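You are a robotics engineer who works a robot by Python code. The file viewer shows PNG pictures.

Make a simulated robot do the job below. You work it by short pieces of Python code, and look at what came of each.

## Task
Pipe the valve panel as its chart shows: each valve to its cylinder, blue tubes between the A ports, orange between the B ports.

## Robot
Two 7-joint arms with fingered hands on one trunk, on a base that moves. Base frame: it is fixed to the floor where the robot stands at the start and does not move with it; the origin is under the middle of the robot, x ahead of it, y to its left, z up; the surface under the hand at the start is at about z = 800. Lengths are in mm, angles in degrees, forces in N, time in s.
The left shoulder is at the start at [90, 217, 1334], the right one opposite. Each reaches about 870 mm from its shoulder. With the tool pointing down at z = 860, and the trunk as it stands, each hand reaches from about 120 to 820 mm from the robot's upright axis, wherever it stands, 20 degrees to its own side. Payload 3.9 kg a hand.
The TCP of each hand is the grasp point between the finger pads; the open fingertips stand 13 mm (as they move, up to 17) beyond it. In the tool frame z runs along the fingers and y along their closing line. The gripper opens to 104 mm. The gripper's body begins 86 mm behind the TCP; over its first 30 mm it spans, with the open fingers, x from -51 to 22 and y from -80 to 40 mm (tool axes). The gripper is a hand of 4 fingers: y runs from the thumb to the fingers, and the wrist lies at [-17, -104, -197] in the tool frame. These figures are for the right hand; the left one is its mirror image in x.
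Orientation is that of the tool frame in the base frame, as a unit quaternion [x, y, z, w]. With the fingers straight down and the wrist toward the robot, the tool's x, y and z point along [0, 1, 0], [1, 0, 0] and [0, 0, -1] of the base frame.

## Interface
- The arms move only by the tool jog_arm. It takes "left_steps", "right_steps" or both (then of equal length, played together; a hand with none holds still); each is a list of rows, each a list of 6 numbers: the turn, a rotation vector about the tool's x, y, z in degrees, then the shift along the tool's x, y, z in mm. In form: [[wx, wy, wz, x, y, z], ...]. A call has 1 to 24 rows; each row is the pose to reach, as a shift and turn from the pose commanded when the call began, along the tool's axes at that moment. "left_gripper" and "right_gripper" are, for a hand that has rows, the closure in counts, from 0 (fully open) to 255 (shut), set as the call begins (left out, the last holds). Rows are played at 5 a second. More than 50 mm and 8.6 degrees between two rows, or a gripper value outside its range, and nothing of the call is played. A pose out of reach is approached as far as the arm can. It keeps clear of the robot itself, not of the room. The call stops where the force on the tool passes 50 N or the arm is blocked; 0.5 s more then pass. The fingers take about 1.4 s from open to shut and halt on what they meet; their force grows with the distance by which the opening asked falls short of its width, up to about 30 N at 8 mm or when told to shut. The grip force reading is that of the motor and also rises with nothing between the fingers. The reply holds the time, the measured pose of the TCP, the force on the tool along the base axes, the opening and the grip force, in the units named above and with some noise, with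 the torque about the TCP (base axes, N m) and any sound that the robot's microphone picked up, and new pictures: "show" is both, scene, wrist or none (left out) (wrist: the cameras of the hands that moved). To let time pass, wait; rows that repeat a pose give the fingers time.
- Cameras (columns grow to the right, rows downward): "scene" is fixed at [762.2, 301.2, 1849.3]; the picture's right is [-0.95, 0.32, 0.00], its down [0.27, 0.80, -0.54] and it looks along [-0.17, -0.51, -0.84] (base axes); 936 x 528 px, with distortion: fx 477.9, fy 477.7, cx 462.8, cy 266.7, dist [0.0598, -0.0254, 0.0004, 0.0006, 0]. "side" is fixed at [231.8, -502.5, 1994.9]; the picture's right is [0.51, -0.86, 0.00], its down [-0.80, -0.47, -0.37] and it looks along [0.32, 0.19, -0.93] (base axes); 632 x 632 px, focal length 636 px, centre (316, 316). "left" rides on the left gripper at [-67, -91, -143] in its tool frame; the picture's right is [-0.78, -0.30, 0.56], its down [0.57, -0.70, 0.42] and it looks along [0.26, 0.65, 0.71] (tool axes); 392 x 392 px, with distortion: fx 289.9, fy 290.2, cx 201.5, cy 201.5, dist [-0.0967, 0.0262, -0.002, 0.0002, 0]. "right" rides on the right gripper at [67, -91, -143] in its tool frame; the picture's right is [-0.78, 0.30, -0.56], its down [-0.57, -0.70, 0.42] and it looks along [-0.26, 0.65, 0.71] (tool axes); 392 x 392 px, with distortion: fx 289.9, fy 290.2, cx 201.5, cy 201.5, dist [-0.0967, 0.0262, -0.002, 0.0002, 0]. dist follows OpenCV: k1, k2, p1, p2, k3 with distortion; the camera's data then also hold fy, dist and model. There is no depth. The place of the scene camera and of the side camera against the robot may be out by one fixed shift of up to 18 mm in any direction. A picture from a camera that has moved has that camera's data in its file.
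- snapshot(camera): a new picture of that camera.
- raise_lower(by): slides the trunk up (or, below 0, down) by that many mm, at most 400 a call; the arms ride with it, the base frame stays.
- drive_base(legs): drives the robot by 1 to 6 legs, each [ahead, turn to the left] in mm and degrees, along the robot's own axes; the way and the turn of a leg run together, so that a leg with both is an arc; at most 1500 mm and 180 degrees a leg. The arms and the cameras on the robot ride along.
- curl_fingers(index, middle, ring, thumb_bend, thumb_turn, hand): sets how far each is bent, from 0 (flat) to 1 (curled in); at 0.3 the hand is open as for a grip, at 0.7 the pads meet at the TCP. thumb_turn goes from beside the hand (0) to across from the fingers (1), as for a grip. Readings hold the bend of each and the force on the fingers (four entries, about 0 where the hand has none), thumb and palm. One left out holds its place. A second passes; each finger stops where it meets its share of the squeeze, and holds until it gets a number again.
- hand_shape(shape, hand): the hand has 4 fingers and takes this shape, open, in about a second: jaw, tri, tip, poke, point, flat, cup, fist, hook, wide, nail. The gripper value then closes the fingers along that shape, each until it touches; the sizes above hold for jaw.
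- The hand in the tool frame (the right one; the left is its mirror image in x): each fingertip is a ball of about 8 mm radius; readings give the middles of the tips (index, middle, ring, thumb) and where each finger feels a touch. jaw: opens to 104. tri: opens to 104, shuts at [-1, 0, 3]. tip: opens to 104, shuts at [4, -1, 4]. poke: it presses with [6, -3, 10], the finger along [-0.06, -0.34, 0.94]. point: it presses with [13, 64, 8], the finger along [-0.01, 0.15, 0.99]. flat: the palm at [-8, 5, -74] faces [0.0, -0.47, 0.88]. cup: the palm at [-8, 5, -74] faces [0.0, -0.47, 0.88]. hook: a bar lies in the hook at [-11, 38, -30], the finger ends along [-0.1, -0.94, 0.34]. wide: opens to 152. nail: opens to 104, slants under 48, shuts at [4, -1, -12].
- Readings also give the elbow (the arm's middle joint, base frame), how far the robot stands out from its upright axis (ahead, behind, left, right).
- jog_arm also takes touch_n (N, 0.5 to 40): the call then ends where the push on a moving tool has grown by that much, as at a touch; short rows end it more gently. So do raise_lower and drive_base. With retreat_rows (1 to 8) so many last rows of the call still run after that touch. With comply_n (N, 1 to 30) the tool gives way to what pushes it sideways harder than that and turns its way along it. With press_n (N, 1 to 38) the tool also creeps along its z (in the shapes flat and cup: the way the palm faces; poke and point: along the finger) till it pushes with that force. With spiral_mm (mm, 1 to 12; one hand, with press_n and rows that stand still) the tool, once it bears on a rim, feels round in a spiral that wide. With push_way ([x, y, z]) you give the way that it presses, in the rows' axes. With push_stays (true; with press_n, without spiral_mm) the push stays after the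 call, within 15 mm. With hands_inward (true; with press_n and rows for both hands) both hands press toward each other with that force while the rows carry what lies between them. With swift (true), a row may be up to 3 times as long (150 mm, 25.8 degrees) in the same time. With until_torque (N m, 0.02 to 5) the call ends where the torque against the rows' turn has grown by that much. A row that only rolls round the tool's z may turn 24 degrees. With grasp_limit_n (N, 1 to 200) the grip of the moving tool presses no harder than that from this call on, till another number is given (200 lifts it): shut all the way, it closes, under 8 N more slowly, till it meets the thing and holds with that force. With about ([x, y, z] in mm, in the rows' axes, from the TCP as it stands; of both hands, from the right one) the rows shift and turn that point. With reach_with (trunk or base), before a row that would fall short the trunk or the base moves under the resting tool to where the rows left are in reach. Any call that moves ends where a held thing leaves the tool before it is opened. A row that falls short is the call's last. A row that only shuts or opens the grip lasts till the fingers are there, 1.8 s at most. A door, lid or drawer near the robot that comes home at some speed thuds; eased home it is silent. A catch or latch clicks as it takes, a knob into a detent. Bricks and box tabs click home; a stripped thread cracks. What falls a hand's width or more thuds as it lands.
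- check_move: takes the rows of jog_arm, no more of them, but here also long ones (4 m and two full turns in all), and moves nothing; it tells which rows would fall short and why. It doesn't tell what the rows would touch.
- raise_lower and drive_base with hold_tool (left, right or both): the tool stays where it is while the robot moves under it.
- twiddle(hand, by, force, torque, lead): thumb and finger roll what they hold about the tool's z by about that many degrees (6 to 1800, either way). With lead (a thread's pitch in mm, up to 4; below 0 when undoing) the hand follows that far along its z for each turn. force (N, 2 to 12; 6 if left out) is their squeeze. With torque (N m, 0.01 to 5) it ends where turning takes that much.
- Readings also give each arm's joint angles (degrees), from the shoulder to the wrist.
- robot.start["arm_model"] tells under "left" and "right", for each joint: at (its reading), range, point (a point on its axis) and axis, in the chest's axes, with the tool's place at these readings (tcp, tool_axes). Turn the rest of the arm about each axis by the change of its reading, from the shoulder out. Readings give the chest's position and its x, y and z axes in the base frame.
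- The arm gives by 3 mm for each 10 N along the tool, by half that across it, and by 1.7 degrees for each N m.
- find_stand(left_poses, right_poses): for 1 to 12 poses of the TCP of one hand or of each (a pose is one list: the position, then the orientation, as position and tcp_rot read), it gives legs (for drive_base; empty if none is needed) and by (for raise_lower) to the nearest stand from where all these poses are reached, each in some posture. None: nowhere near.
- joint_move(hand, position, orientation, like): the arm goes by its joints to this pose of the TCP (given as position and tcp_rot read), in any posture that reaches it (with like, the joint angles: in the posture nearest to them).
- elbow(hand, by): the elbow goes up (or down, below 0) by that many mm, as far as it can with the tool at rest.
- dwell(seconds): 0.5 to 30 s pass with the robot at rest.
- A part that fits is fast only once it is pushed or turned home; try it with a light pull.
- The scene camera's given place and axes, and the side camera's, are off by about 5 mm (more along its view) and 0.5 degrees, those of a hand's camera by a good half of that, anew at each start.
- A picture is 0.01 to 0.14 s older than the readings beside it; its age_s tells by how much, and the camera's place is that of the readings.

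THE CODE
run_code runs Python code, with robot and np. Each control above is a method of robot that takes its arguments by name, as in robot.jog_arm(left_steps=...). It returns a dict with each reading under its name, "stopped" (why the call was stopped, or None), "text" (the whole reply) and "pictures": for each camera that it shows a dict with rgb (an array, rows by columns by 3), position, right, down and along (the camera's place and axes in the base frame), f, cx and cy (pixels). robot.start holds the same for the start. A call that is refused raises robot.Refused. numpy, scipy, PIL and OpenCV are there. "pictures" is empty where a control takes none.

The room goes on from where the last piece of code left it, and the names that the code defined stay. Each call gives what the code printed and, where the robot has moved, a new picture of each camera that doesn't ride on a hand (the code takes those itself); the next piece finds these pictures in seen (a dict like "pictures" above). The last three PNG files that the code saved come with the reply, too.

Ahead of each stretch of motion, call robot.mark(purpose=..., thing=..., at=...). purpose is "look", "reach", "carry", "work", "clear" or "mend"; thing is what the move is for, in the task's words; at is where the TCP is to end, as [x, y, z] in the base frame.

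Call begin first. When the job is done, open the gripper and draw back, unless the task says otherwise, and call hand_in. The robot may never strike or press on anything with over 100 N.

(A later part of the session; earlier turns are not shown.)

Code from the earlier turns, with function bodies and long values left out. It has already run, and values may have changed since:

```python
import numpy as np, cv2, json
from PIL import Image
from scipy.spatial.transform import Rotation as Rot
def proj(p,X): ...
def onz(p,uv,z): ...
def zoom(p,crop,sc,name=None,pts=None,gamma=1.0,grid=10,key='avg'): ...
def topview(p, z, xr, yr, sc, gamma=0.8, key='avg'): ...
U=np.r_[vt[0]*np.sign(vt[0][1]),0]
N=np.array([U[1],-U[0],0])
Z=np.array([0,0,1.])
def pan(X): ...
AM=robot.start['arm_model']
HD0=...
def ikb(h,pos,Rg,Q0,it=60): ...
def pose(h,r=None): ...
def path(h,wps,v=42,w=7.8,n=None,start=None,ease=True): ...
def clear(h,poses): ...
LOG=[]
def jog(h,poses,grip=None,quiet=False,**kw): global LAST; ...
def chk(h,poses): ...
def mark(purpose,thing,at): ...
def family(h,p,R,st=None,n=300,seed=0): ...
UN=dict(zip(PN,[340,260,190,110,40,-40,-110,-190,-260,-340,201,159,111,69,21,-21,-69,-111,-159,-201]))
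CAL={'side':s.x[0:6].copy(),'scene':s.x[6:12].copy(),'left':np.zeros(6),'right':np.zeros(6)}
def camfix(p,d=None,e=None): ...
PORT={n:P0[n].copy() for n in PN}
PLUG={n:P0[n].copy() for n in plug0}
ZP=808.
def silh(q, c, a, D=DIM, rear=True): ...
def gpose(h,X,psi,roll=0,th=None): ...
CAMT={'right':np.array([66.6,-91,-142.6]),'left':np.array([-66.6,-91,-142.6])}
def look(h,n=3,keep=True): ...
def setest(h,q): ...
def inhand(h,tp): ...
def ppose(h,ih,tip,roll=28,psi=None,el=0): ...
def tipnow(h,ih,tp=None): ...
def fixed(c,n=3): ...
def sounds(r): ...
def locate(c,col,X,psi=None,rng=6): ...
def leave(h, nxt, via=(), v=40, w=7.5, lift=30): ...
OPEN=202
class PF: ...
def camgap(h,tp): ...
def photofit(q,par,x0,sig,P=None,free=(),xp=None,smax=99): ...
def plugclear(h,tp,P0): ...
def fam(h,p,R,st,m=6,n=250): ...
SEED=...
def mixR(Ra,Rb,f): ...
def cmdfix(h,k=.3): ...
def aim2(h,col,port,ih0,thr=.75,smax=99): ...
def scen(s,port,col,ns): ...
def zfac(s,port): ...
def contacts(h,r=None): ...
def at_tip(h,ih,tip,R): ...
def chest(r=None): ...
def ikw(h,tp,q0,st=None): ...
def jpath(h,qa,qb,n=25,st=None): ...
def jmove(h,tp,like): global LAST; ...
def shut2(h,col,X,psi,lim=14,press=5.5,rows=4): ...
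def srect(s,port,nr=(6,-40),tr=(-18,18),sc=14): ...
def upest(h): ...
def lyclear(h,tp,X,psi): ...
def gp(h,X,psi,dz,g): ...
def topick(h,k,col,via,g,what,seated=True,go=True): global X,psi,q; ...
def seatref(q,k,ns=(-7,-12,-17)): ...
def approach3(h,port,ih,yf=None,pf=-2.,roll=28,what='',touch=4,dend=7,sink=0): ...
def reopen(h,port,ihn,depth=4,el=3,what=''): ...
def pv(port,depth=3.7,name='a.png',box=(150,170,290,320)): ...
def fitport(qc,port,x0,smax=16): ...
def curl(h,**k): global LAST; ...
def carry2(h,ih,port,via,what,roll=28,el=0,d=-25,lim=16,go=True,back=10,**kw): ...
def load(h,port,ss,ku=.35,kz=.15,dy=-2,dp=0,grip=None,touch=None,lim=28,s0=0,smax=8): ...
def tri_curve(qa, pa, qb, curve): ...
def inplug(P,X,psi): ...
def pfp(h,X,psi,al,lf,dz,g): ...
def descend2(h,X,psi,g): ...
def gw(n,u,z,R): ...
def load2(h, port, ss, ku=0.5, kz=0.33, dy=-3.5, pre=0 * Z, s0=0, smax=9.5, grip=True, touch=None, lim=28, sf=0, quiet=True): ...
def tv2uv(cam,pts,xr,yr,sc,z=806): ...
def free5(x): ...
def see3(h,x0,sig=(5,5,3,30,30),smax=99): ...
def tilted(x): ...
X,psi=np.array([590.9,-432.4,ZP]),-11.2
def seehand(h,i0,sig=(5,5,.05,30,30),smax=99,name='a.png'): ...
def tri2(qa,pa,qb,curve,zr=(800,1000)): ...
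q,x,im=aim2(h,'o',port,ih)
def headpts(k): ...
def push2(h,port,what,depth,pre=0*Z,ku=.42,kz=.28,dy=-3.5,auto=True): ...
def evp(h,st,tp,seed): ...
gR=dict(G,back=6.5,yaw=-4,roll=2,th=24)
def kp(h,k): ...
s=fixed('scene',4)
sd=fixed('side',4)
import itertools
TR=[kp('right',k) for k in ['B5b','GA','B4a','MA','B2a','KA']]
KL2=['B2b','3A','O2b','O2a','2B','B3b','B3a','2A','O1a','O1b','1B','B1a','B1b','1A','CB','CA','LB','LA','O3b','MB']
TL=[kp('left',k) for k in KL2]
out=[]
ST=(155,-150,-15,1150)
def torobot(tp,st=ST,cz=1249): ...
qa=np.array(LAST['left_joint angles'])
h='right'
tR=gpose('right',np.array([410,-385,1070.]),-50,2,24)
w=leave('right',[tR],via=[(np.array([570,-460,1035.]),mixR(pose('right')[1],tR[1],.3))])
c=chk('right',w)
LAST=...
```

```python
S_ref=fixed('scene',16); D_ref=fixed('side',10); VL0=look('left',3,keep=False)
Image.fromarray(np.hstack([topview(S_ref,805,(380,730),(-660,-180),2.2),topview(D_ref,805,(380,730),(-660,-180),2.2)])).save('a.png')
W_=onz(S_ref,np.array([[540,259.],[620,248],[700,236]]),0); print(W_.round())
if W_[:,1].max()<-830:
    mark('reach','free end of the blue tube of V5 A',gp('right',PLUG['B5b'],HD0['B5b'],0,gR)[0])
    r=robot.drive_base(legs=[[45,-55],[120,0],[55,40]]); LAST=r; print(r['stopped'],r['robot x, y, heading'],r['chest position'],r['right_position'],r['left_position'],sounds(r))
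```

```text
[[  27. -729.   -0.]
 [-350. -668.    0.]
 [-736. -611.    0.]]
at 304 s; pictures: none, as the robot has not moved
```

```python
print(pan(W_).round())
i1=zoom(D_ref,(380,380,632,632),3,gamma=.6); i2=zoom(S_ref,(280,60,760,312),2,gamma=.6)
Image.fromarray(i1).save('a.png'); Image.fromarray(i2).save('b.png'); Image.fromarray(zoom(D_ref,(0,0,300,440),2,gamma=.6)).save('c.png')
print(LAST['text'][-400:])
```

```text
[[ -620.  -534.    -0.]
 [-1002.  -531.     0.]
 [-1392.  -533.     0.]]
-11.4, -3.1, -46.4], [-30.2, -7.1, -53.5], [1.2, -19.9, -12.7]]
right_joint angles: [102.9, 90.5, -111.1, 112.0, -90.6, 105.4, 15.5]
right_elbow: [198.1, -470.4, 1368.1]
trunk travel left (down, up): [-701.0, 239.0]
robot x, y, heading: [2.9, 2.1, -0.0]
stands out: [529.0, 235.0, 461.0, 547.0]
chest position: [0.8, 0.4, 1248.1]
chest axes: [[1.0, 0.0, -0.0001], [0.0, 1.0, 0.0], [0.0001, 0.0, 1.0]]
at 304 s; pictures: a.png, b.png, c.png
```

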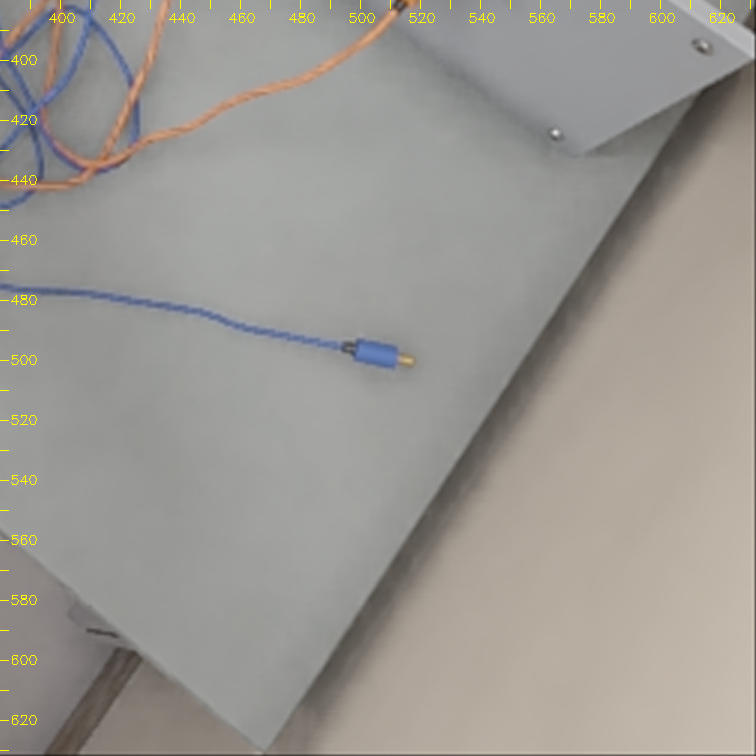

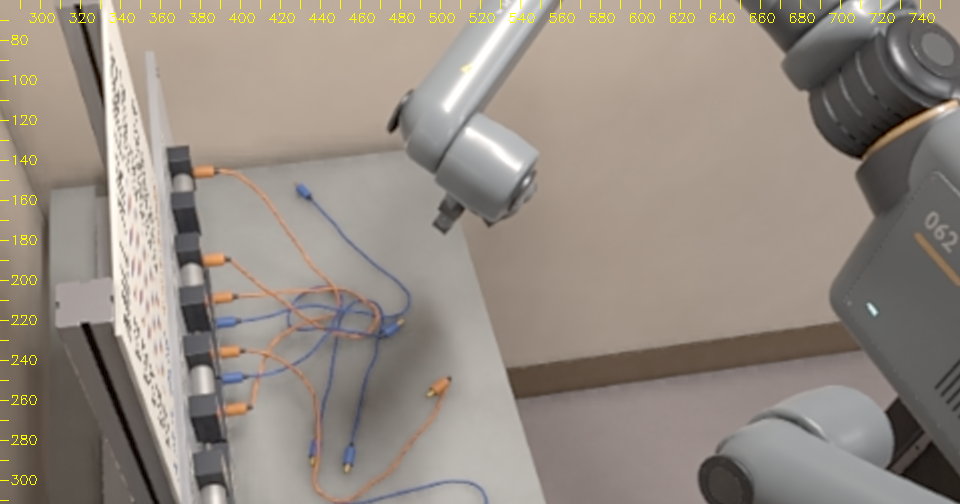

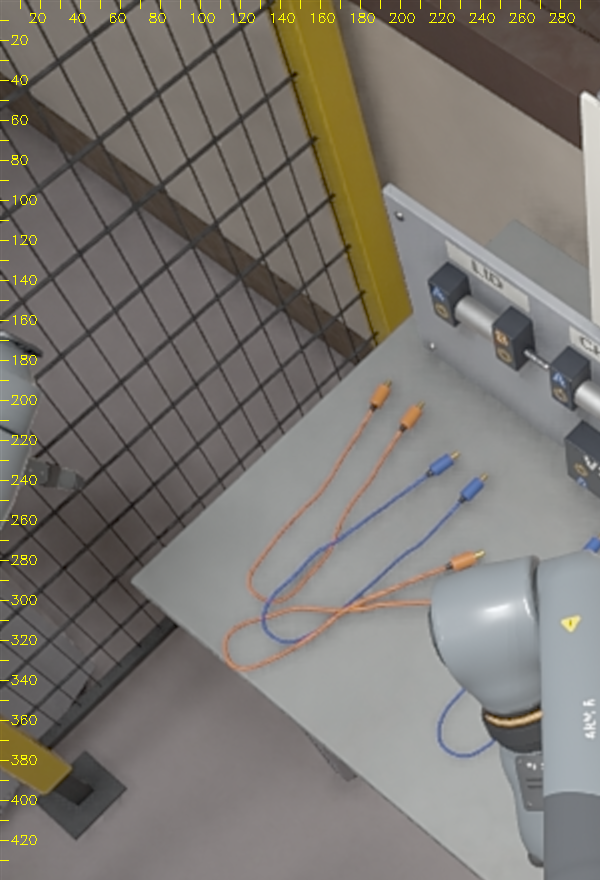

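```python
Fn=pan(onz(D_ref,np.array([[42,397.]]),0)); Fr=pan(onz(D_ref,np.array([[25,365.],[85,313]]),120)); print('fence',Fn.round(),Fr.round(),'stand',pan(np.array([155,-150,0.])).round())
if Fn[0,1]>640:
    mark('reach','free end of the blue tube of V5 A',gp('right',PLUG['B5b'],HD0['B5b'],0,gR)[0])
    r=robot.drive_base(legs=[[20,-48],[165,0],[35,33]]); LAST=r; print(r['stopped'],r['robot x, y, heading'],r['chest position'],r['right_position'],r['left_position'],r['right_elbow'],r['left_elbow'],sounds(r))
```

```text
fence [[-611.  743.    0.]] [[-567.  799.  120.]
 [-331.  784.  120.]] stand [[-582.   58.    0.]]
None [153.9, -151.7, -14.7] [155.8, -150.9, 1249.9] [449.6, -629.7, 1058.7] [591.8, -60.2, 1085.5] [225.2, -656.2, 1366.9] [524.6, 146.8, 1418.4] []
at 310 s; pictures: scene, side
```

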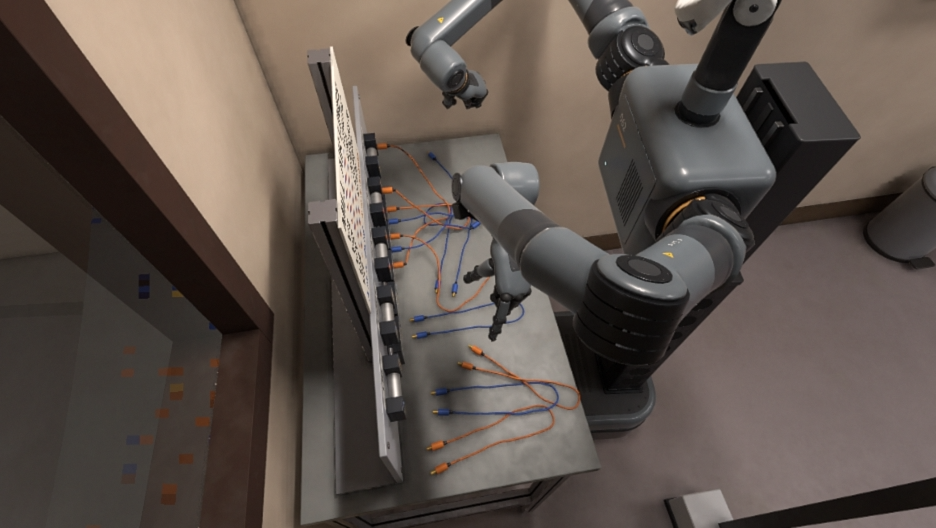

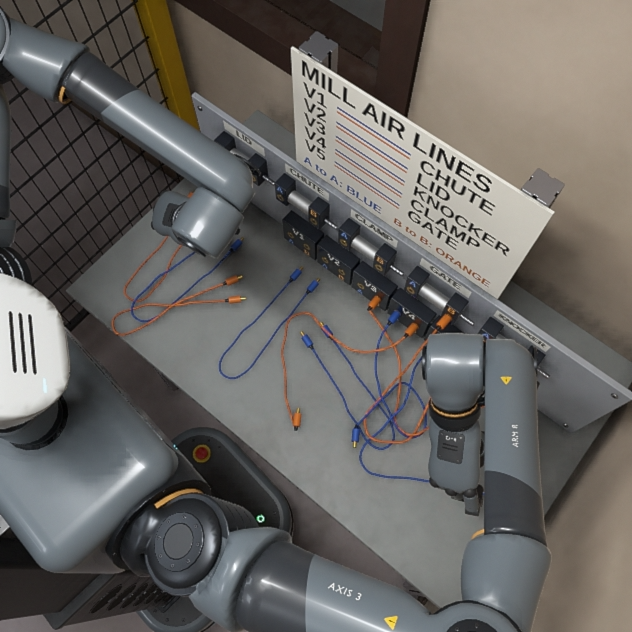

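```python
r=robot.raise_lower(by=-95); LAST=r; print(r['stopped'],r['chest position'],r['right_position'],r['left_position'],r['right_elbow'],r['right_joint angles'],sounds(r))
def track(h,poses,q0=None):
    cp,Rc=chest(); q=np.array([LAST[h+'_joint angles'] if q0 is None else q0],float); out=[]
    for p,R in poses:
        q,e,m,el=ikb(h,(Rc.T@(p-cp))[None],(Rc.T@R)[None],q,it=10); out.append(np.r_[pan(el[0]@Rc.T+cp)[0],m[0],e[0],q[0]])
    return np.array(out)
h='right'; cur=pose(h); q0=None
for k in ['B5b','GA','B4a','MA','B2a','KA']:
    t=kp(h,k); w=path(h,[t],start=cur); T=track(h,w,q0); q0=T[-1,5:]; cur=t
    Q,E=family(h,*t,n=150); ok=(Q[:,5]>0)&(Q[:,4]<0); Eu=pan(E[ok])[:,1] if ok.any() else np.array([0])
    print(k,'min elbow u',T[:,1].min().round(),'end',T[-1].round().astype(int),'family elbow u',Eu.min().round(),Eu.max().round())
print([ (L['t'],pan(np.array(L['right_elbow']))[0].round().tolist(),L['right_joint angles'][2]) for L in LOG[-12:]])
```

```text
None [153.9, -151.3, 1155.1] [448.4, -631.2, 964.4] [590.7, -60.6, 991.3] [225.7, -655.7, 1273.0] [102.9, 90.3, -111.5, 112.0, -90.7, 105.0, 15.7] []
B5b min elbow u -429.0 end [-344 -402 1194   30    0   82   69 -115   75  -88   85   11] family elbow u -426.0 -360.0
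GA min elbow u -402.0 end [-296 -336 1264   36    0  100   57  -97   92  -86   79  -11] family elbow u -354.0 -227.0
B4a min elbow u -399.0 end [-338 -399 1165   40    0   74   65 -107   92  -48   68   92] family elbow u -411.0 -338.0
MA min elbow u -392.0 end [-243 -225 1257   33    0  104   33  -94   78  -83   82    0] family elbow u -240.0 -96.0
B2a min elbow u -205.0 end [-258  -41 1142   13    0   95  -10 -109   42  -91   91   -4] family elbow u -76.0 12.0
KA min elbow u -396.0 end [-366 -396 1276   40    0  103   75 -107   93  -84   71  -30] family elbow u -420.0 -337.0
[(274.0, [-396.0, -185.0, 1286.0], -117.4), (275.8, [-417.0, -208.0, 1299.0], -112.0), (277.9, [-408.0, -199.0, 1276.0], -106.1), (279.5, [-408.0, -202.0, 1281.0], -105.7), (281.0, [-428.0, -219.0, 1301.0], -105.7), (283.9, [-408.0, -199.0, 1284.0], -104.2), (285.5, [-402.0, -192.0, 1284.0], -104.3), (287.3, [-396.0, -182.0, 1279.0], -104.0), (288.3, [-400.0, -188.0, 1283.0], -104.0), (289.0, [-399.0, -187.0, 1282.0], -104.0), (292.1, [-491.0, -249.0, 1365.0], -109.7), (298.1, [-490.0, -252.0, 1368.0], -111.1)]
at 314 s; pictures: scene, side
```

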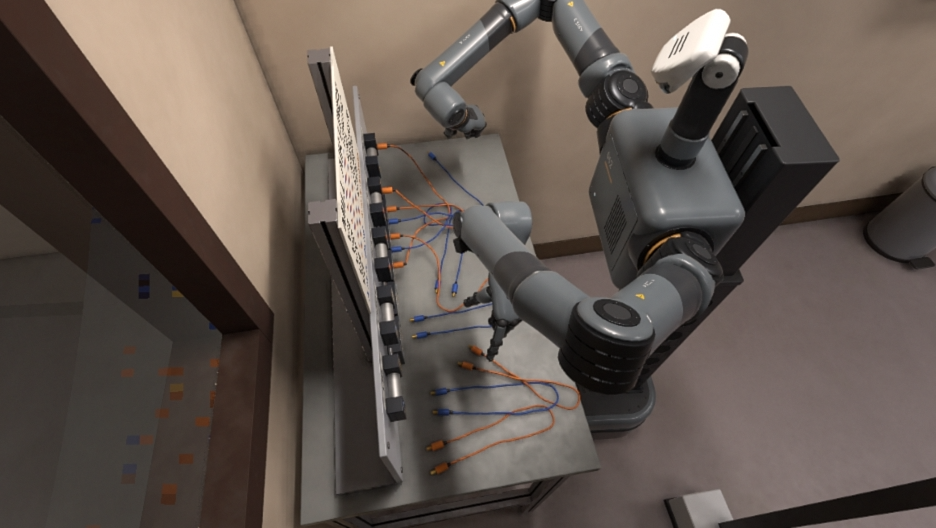

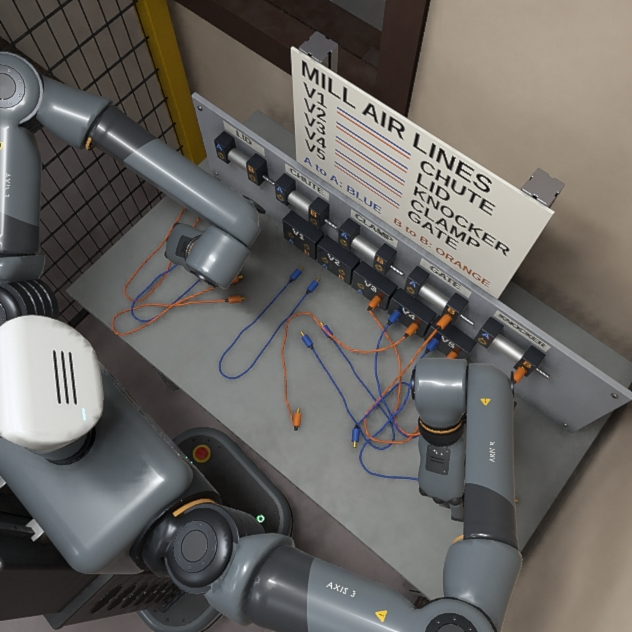

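```python
h='right'; g=dict(gR); port='GA'
topick(h,'B5b','b',[],g,'free end of the blue tube of V5 A',seated=False)
print(pan(np.array(LAST['right_elbow'])).round())
```

```text
6
check: every row is in reach
right fingertips at the last pose, as now bent (base frame): [[484.0, -723.0, 820.0], [502.0, -690.0, 847.0], [504.0, -669.0, 847.0], [522.0, -713.0, 823.0]] ('table', (np.float64(12.5), 5, 0), 'panel', (np.float64(32.8), 4, 17))
t=317.3 stop=None right pos=[ 501.8 -716.7  809.2] pan=[-152.5 -449.3  809.2] F=[-0.1, -0.7, -0.2] T=[-0.01, 0.01, -0.01] w=22.3 gf=0.1 ff=[0.1, 0.0, 0.0, 0.0, 0.0, 0.0]
   tips [9.2, 17.7, -11.2] [1.2, -19.9, -12.7] q [81.5, 70.1, -112.7, 76.6, -89.5, 87.7, 11.5] chest z 1156.5
   extra {"right joints allow a turn about the tool's z of": [300.0, -130.0]}
  no rings
  plug [ 505.2  -725.97  -71.77] pan [-148. -458.] [31]
pinch off [-0.8  3.8 13.5]
[[-348. -405. 1198.]]
at 318 s; pictures: scene, side, a.png
```

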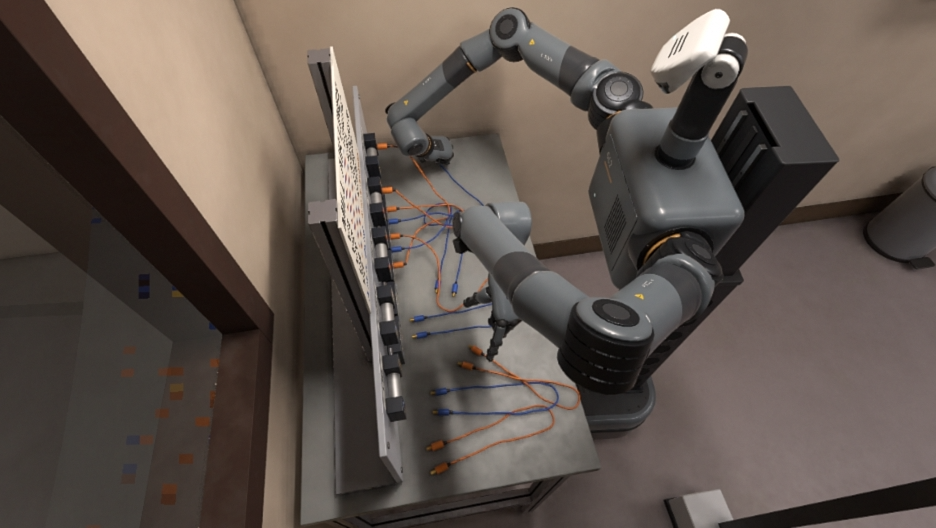

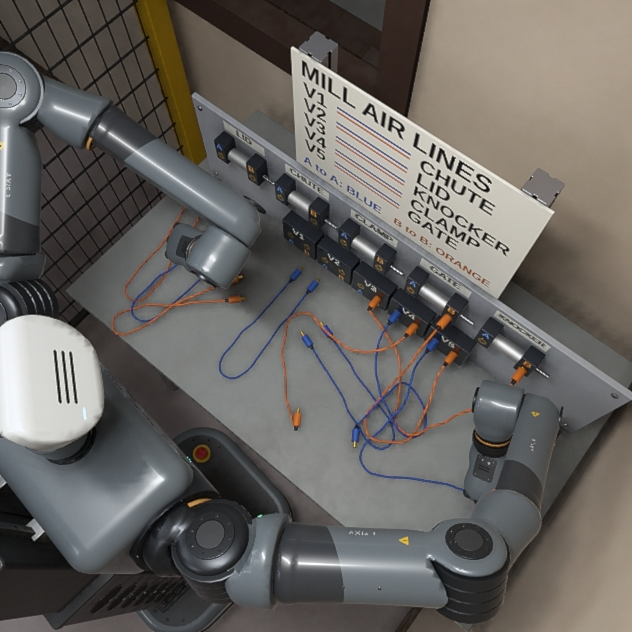

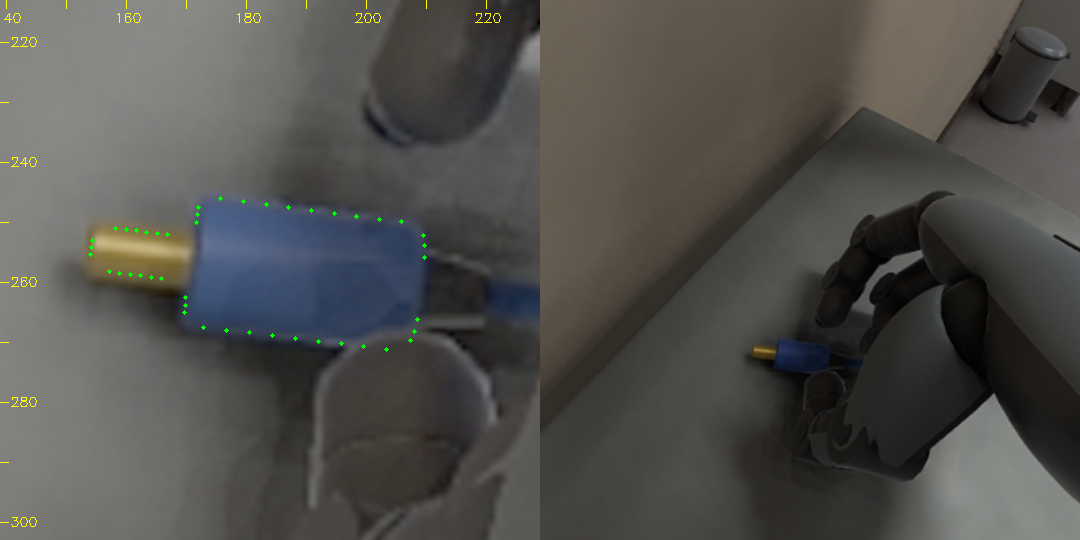

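```python
XB5,pB5=X.copy(),psi; q_B5=q
sd=fixed('side',10)
Image.fromarray(np.hstack([topview(sd,806,(400,680),(-570,-350),3.4),topview(S_ref,806,(400,680),(-570,-350),3.4)])).save('a.png')
PLUG['B4a'],HD0['B4a']=locate(sd,'b',PLUG['B4a'],-160)
st=(154,-151,-14.7,1156)
for hh in('left','right'):
    t=kp(hh,'B4a'); print(hh); fam(hh,*t,st,m=3)
print(evp('left',st,[kp('left',k) for k in('MA','MB','GA')],SEED['left',1]))
```

```text
plug [ 468.   -436.77 -157.53] pan [-229. -178.] [44]
left
     [ 129   -4 -141   92  -59  -16 -110] [ 462. -177. 1294.]
     [ 114   10 -134   98  -23  -13 -167] [ 533. -113. 1260.]
     [ 113   11 -134   99  -20  -14 -171] [ 537. -109. 1257.]

     [ 109   14 -131  102   -7  -16  171] [ 550.  -92. 1243.]
     [ 26  10 -62 107  23 -69  48] [422.  25. 901.]
     [ -5 -22 -45 101  -2 -79  11] [247. -77. 895.]

     [ 125    1 -124   99 -163   14  -13] [ 482. -160. 1291.]
     [  48   22  -64   95 -133   55 -133] [521.  34. 983.]
     [   9   -6  -33   98 -161   76 -171] [333. -19. 878.]

     [ 138  -12 -132  105  163   24   39] [ 407. -208. 1302.]
     [ 138  -12 -132  105  163   24   39] [ 407. -208. 1302.]
     [ 138  -12 -132  105  163   24   39] [ 407. -208. 1302.]

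right
     [ 107   51 -136  103  163  -52  -90] [ 395. -562. 1272.]
     [ 50  68 -67 111 113 -78 -58] [ 280. -653. 1106.]
     [  16   37  -21  110   82 -114  -53] [ 229. -565.  936.]

     [ 101   56 -146   97  -16   54   74] [ 375. -592. 1249.]
     [ 52  66 -77  91 -63  77 101] [ 289. -650. 1104.]
     [  18   36  -17   88 -107  114  105] [ 240. -563.  938.]

(array([32.87046439, 32.02418013, 29.863126  ]), array([[103.2198095 ,  45.11963015, -97.18272133,  87.31400153, -82.32691726,  82.12953561,   7.61149421],
       [105.69926628,  30.27447753, -97.70838291,  73.91511596, -78.37293862,  82.97581987,   8.80284369],
       [106.71104883,  16.22259581, -97.217808  ,  57.82938229, -75.8512354 ,  85.136874  ,   6.94779104]]))
at 321 s; pictures: a.png
```

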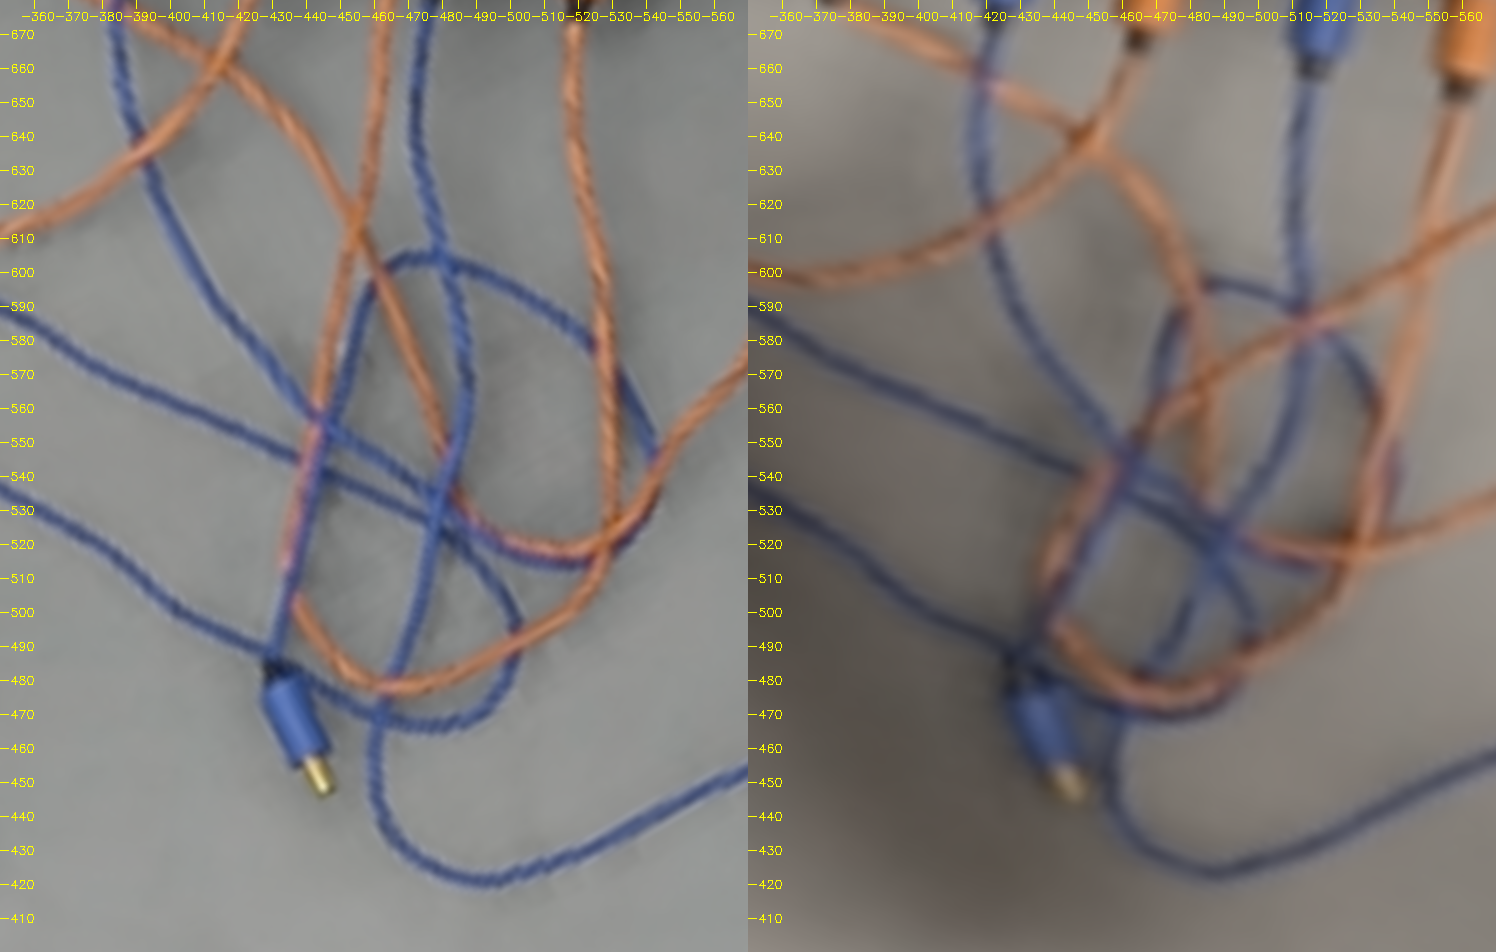

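```python
X,psi=XB5,pB5; g=dict(gR,back=6)
r=descend2(h,X,psi,g)
q,ih,im=shut2(h,'b',X,psi,lim=16)
Image.fromarray(im).save('a.png')
p,R=pose(h)
w=carry2(h,ih,'GA',[((490,-640,920),.25),((525,-500,1000),.65)],'blue tube of V5 A to GATE port A',go=False)
print([pan(a)[0].round().tolist() for a,b in w]); print(track(h,w)[:,[1,3]].round().T)
tg=ppose(h,np.array([5,2.5,-3,9,0]),PORT['GA']+10.7*N); print(plugclear(h,tg,PORT['GB']),camgap(h,tg))
```

```text
t=324.5 stop=stopped in row 7 (right hand): the force on the tool changed by as much as was asked; the commanded pose now lies on the row's line, as far along as the tool got right pos=[ 505.3 -721.   795.4] pan=[-148.4 -453.   795.4] F=[0.4, 0.7, 1.0] T=[0.0, -0.03, 0.0] w=22.3 gf=0.0 ff=[0.4, 0.0, 0.0, 0.1, 0.3, 0.0]
   tips [9.3, 18.0, -11.9] [1.2, -19.9, -12.7] q [79.8, 68.6, -112.5, 74.1, -89.2, 86.6, 11.1] chest z 1156.5
   extra {'right_touch': [[4.5, 19.7, -4.9], None, None, [-3.4, -13.8, -5.0]], "right joints allow a turn about the tool's z of": [320.0, -130.0], 'stopped in row 7 (right hand)': "the force on the tool changed by as much as was asked; the commanded pose now lies on the row's line, as far along as the tool got"}
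   pinch height 0.2 off [ 2.8 -0.2] [[4.5, 19.7, -4.9], None, None, [-3.4, -13.8, -5.0]]
t=326.9 stop=None right pos=[ 505.4 -720.7  796.4] pan=[-148.4 -452.7  796.4] F=[0.1, 0.2, 5.5] T=[0.05, -0.03, -0.03] w=8.1 gf=16.4 ff=[13.9, 0.0, 0.0, 0.0, 18.4, 0.1]
   tips [7.5, 7.8, -12.1] [-0.1, -14.2, -13.9] q [79.6, 68.4, -112.4, 73.7, -89.2, 86.5, 11.0] chest z 1155.9
   extra {'left_mean force': [0.17, 0.27, 0.02], 'right_mean force': [0.42, -0.68, 6.33], 'right_touch': [[5.7, 3.6, -11.9], None, None, [1.1, -8.3, -10.7]], "right joints allow a turn about the tool's z of": [320.0, -130.0]}
  plug [ 510.29 -724.58  -70.77] pan [-143. -456.] [24]
  gripped [ 5.08  2.82 -0.4   5.    0.83] [array([-0. , -5.7, -0.2]), array([-1.2,  6.8, -2.4])]
15
check: every row is in reach
right fingertips at the last pose, as now bent (base frame): [[649.0, -409.0, 968.0], [618.0, -404.0, 1006.0], [601.0, -394.0, 1009.0], [651.0, -388.0, 979.0]] ('table', (np.float64(2.9), 0, 0), 'panel', (np.float64(28.2), 0, 17))
[[-148.0, -453.0, 800.0], [-148.0, -453.0, 809.0], [-155.0, -443.0, 830.0], [-165.0, -422.0, 865.0], [-172.0, -397.0, 897.0], [-177.0, -368.0, 926.0], [-178.0, -336.0, 952.0], [-175.0, -301.0, 975.0], [-170.0, -264.0, 993.0], [-161.0, -225.0, 1000.0], [-145.0, -188.0, 995.0], [-123.0, -153.0, 987.0], [-96.0, -124.0, 977.0], [-68.0, -109.0, 967.0], [-53.0, -107.0, 962.0]]
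[[-404. -405. -413. -422. -427. -430. -430. -427. -422. -414. -401. -384. -368. -358. -353.]
 [  28.   27.   26.   24.   22.   20.   19.   18.   19.   22.   25.   28.   32.   36.   37.]]
(np.float64(18.8), 2) ('cam n max', np.float64(28.4), 'z', np.float64(1146.0), np.float64(1177.0), 'u', np.float64(-115.0))
at 328 s; pictures: scene, side, a.png
```

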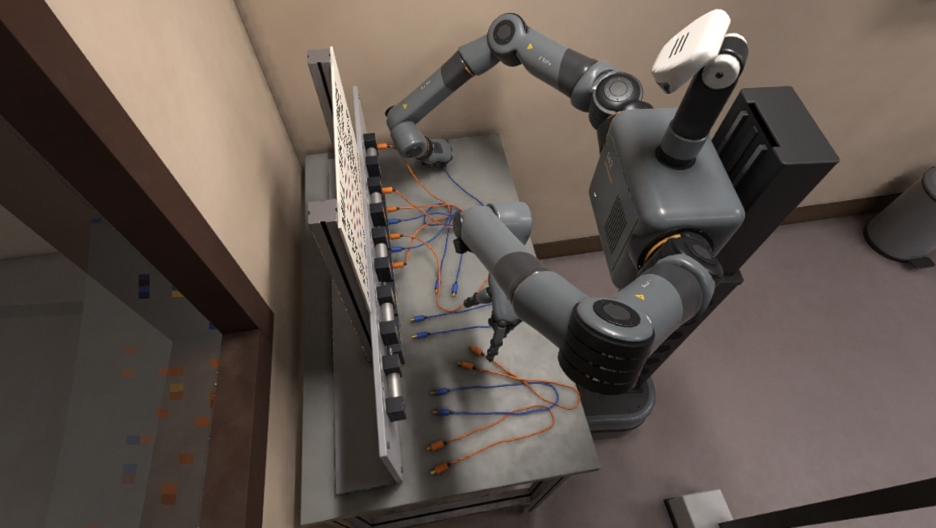

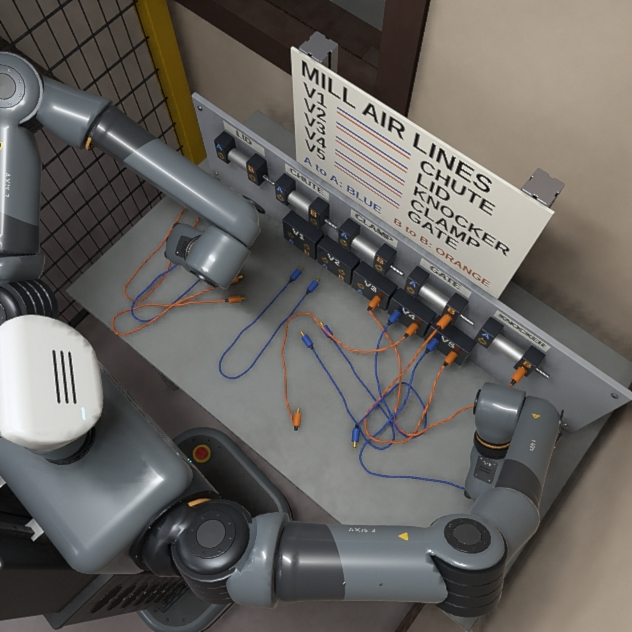

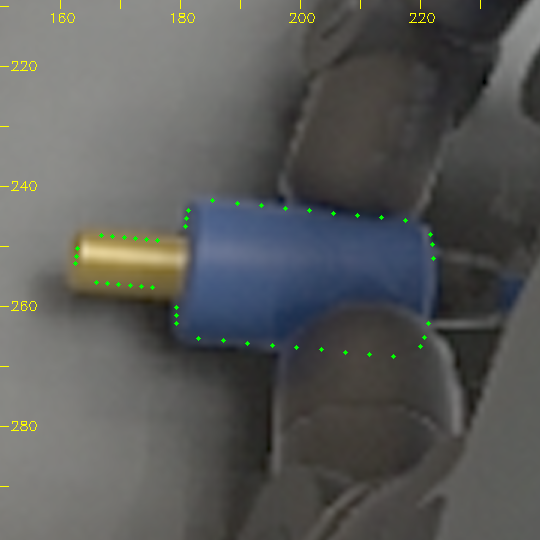

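```python
port='GA'
r=carry2(h,np.r_[ih[:2],-1.8,ih[3]+3,ih[4]],'GA',[((490,-640,920),.25),((525,-500,1000),.65)],'blue tube of V5 A to GATE port A',d=-35,back=0)
print(contacts(h))
ih[2]=.75*upest(h)
q,x,im=aim2(h,'b',port,ih,thr=.7)
for k in('4A','4B','GB'): seatref(q,k)
s=fixed('scene',12); print(scen(s,port,'p',(-36,-38,-40,-42,-44)), zfac(s,port), scen(s,'GB','o',(-8,-12,-16,-20)))
Image.fromarray(im).save('a.png'); Image.fromarray(srect(s,port,nr=(6,-70))).save('b.png')
```

```text
15
check: every row is in reach
right fingertips at the last pose, as now bent (base frame): [[639.0, -408.0, 969.0], [608.0, -402.0, 1008.0], [592.0, -390.0, 1012.0], [641.0, -387.0, 980.0]] ('table', (np.float64(2.9), 0, 0), 'panel', (np.float64(28.2), 0, 17))
t=333.6 stop=None right pos=[ 642.2 -391.6  962. ] pan=[ -63.3 -106.6  962. ] F=[0.5, -0.7, -0.1] T=[0.0, -0.01, 0.0] w=6.3 gf=7.1 ff=[7.7, 0.0, 0.0, 0.0, 7.7, 0.0]
   tips [7.5, 7.8, -12.1] [0.0, -14.3, -13.1] q [99.1, 61.9, -94.8, 102.0, -86.6, 80.6, -7.6] chest z 1155.0
   extra {'right_touch': [[6.1, 3.4, -10.9], None, None, [2.2, -9.1, -12.3]], "right joints allow a turn about the tool's z of": [340.0, -260.0]}
[array([ 0.8, -5.6, -0.9]), array([-0.7,  7.4, -0.5])]
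  reg ['MB', 'GA', 'KA'] shift [-0.96  1.18 -1.07 -0.    0.01  0.06] res [0.1 0.  0. ]
  edge [ 6.5  2.9 -0.5  4.5 -0.4] photo [ 6.72  2.76 -0.54  5.93  2.17] rms 5.5 
  tip rel port [-35.31   0.18  -1.89] axis [-2.5  0.4]
   4A seen at du,width [(np.float64(-0.2), np.float32(14.5)), (np.float64(-0.3), np.float32(14.1)), (np.float64(-0.37), np.float32(14.0))] rear end n -23.9
   4B seen at du,width [(np.float64(0.48), np.float32(14.7)), (np.float64(0.75), np.float32(14.2)), (np.float64(0.83), np.float32(14.2))] rear end n -23.7
   GB seen at du,width [(np.float64(0.92), np.float32(15.7)), (np.float64(2.19), np.float32(17.0)), (np.float64(2.49), np.float32(17.0))] rear end n -23.7
[(2.6, 30), (2.7, 39), (2.8, 38), (3.1, 28), (-0.3, 11)] [-0.81769913  0.06800017] [(-0.5, 49), (-0.5, 52), (-0.1, 53), (0.2, 49)]
at 337 s; pictures: scene, side, a.png, b.png
```

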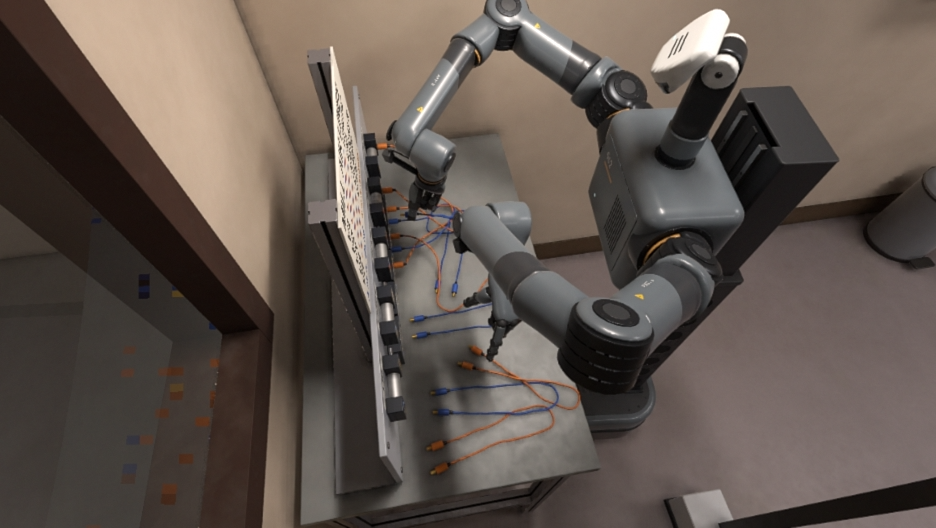

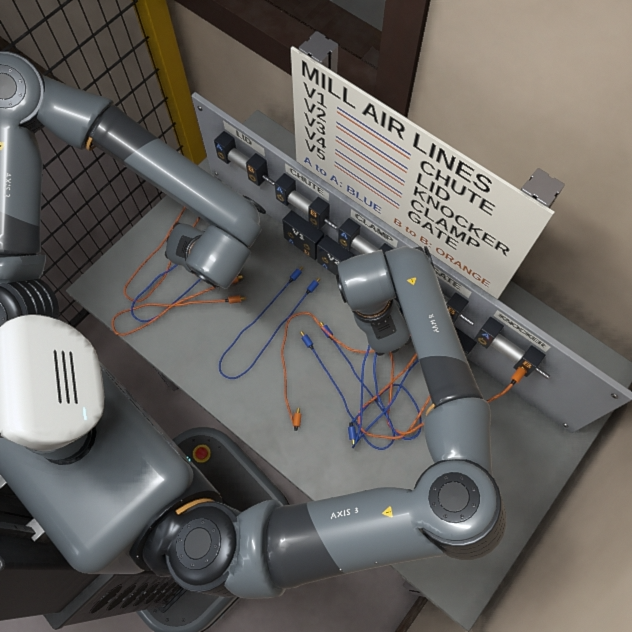

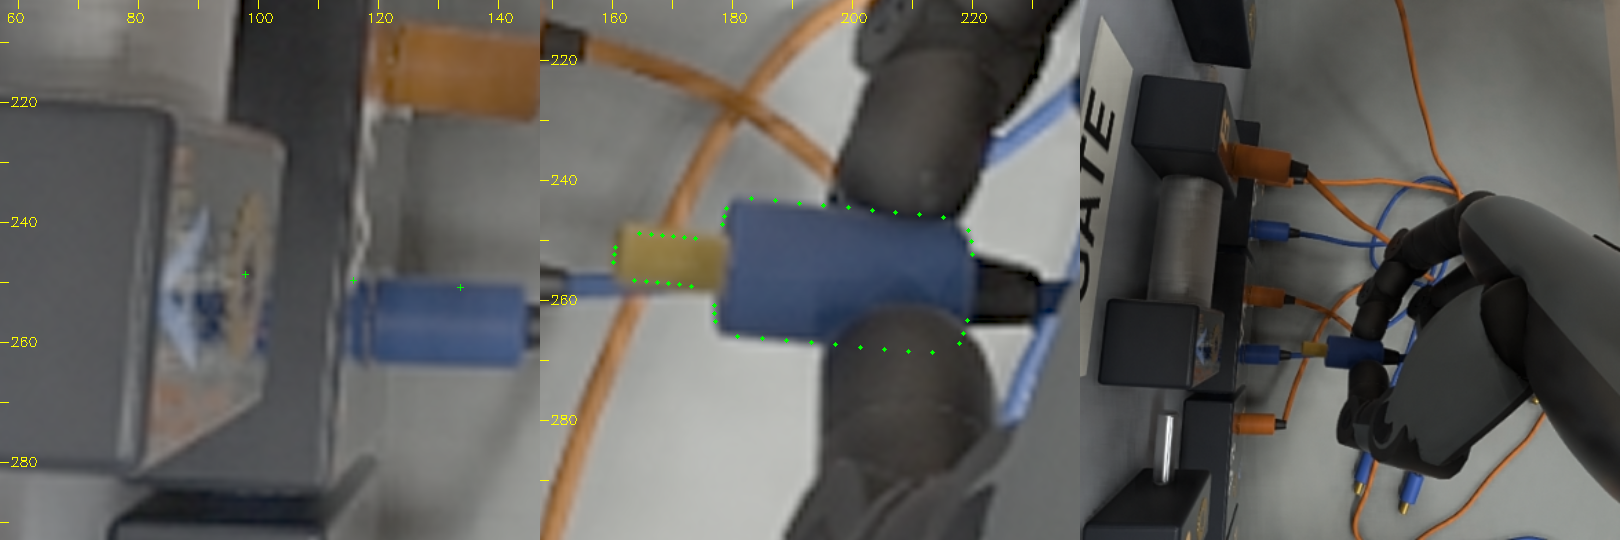

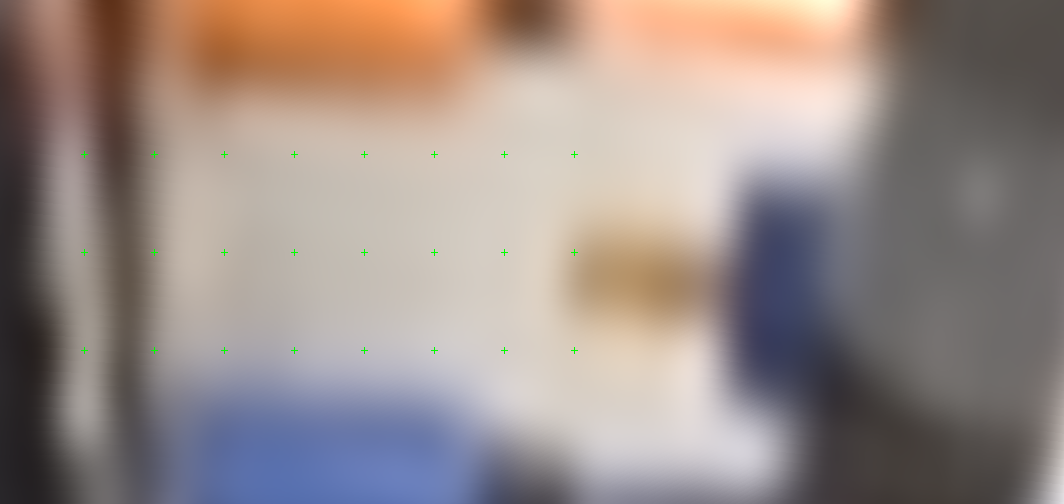

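```python
def closein(h,port,ih,yf,pf,what,d=-7,roll=28,grip=None):
    ihf=ih.copy(); ihf[3]=yf; ihf[4]=pf; P0=PORT[port]; Rf=ppose(h,ihf,P0,roll)[1]
    pe=ppose(h,ihf,P0+10.7*N,roll); print('  at home',camgap(h,pe),clear(h,[pe]))
    assert camgap(h,pe)[1]<(25 if port[0].isdigit() else 37) or abs(UN[port])>250
    t=at_tip(h,ih,P0+d*N,Rf); p,R=pose(h); lat=(t[0]-p)-((t[0]-p)@N)*N; D=(t[0]-p)@N
    w=[(p+f*D*N+g_*lat,mixR(R,Rf,g_)) for f,g_ in ((.2,.3),(.5,.7),(.78,1),(.95,1),(1,1))]
    mark('carry',what,pe[0]); kw=dict(grip=255,grasp_limit_n=grip) if grip else {}
    r=jog(h,w,**kw); print('  ',contacts(h)); return ihf
def recheck(h,port,ih,col,refs=(),e=None,d=-7,n=12):
    V=look(h,4,keep=False); qc=camfix(V,None,e) if e is not None else camfix(V); 
    Re=Rot.from_rotvec(np.radians(e[3:])).as_matrix() if e is not None else np.eye(3); R=Re@V['tcp'][1]; qc['tp']=(qc['position']-R@(CAMT[h]+CAL[h][:3]),R); setest(h,qc)
    i0=ih.copy(); i0[2]=.75*upest(h)
    x,pf,P,rms=photofit(qc,inhand(h,qc['tp']),i0,[5,5,.05,30,6]); t_,a_=tipnow(h,x); rel_=(pan(t_)-pan(PORT[port]))[0]
    print('  in hand',x.round(2),round(rms,1),'tip',rel_.round(2),'axis',np.degrees([a_@U,a_@Z]).round(1))
    for k in refs: seatref(qc,k)
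    s=fixed('scene',n); ns=rel_[0]-np.array([1.5,3.5,5.5,7.5]); sc=scen(s,port,'p',ns); zf=zfac(s,port)[0]
    print('  scene',sc,'expected',round(rel_[1]+zf*rel_[2]-4.5*(a_@U+zf*a_@Z),2),'zf',round(zf,2))
    c,a=inhand(h,qc['tp'])(x); u0=proj(qc,PORT[port]-8*N)[0]
    Image.fromarray(np.hstack([zoom(qc,(int(u0[0])-40,int(u0[1])-36,int(u0[0])+80,int(u0[1])+36),7,gamma=.55,pts=np.vstack([proj(qc,silh(qc,c,a)[0]),proj(qc,np.array([PORT[port]-k*N for k in(0,3,6)]))])),srect(s,port)])).save('a.png')
    return x,rel_,qc
ih=x.copy(); E_=q['e'].copy(); LAST[h+'_position']-=.35*Z
ihf=closein(h,port,ih,7,-1,'blue tube of V5 A to GATE port A',grip=16)
x,rel_,qc=recheck(h,port,ih,'b',('4A','4B'),E_)
```

```text
at home ('cam n max', np.float64(20.7), 'z', np.float64(1145.0), np.float64(1175.0), 'u', np.float64(-113.0)) ('table', (np.float64(155.7), 0, 1), 'panel', (np.float64(4.6), 0, 5))
t=338.6 stop=None right pos=[ 670.4 -395.2  963.1] pan=[ -34.9 -105.9  963.1] F=[0.1, 0.6, -0.6] T=[0.01, 0.02, 0.02] w=6.6 gf=6.9 ff=[7.9, 0.0, 0.1, 0.0, 7.5, 0.0]
   tips [7.5, 7.8, -12.1] [1.1, -15.1, -13.5] q [99.4, 59.2, -95.5, 96.8, -87.5, 79.2, -9.6] chest z 1158.2
   extra {'right_touch': [[5.8, 3.1, -12.1], None, None, [2.5, -8.8, -12.3]], "right joints allow a turn about the tool's z of": [350.0, -260.0]}
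   [array([ 0.1, -5.2,  0.1]), array([-0.5,  7.1, -0.4])]
  in hand [ 7.09  3.47 -0.14  4.27  2.04] 4.0 tip [-6.47 -0.25 -0.13] axis [-3.9  1.4]
   4A seen at du,width [(np.float64(3.05), np.float32(12.4)), (np.float64(3.7), np.float32(11.6)), (np.float64(3.79), np.float32(10.8))] rear end n -25.7
   4B seen at du,width [(np.float64(2.49), np.float32(13.6)), (np.float64(2.75), np.float32(13.4)), (np.float64(2.98), np.float32(13.5))] rear end n -23.7
  scene [(1.7, 26), (1.7, 40), (1.9, 44), (2.2, 38)] expected 0.25 zf -0.82
at 342 s; pictures: scene, side, a.png
```

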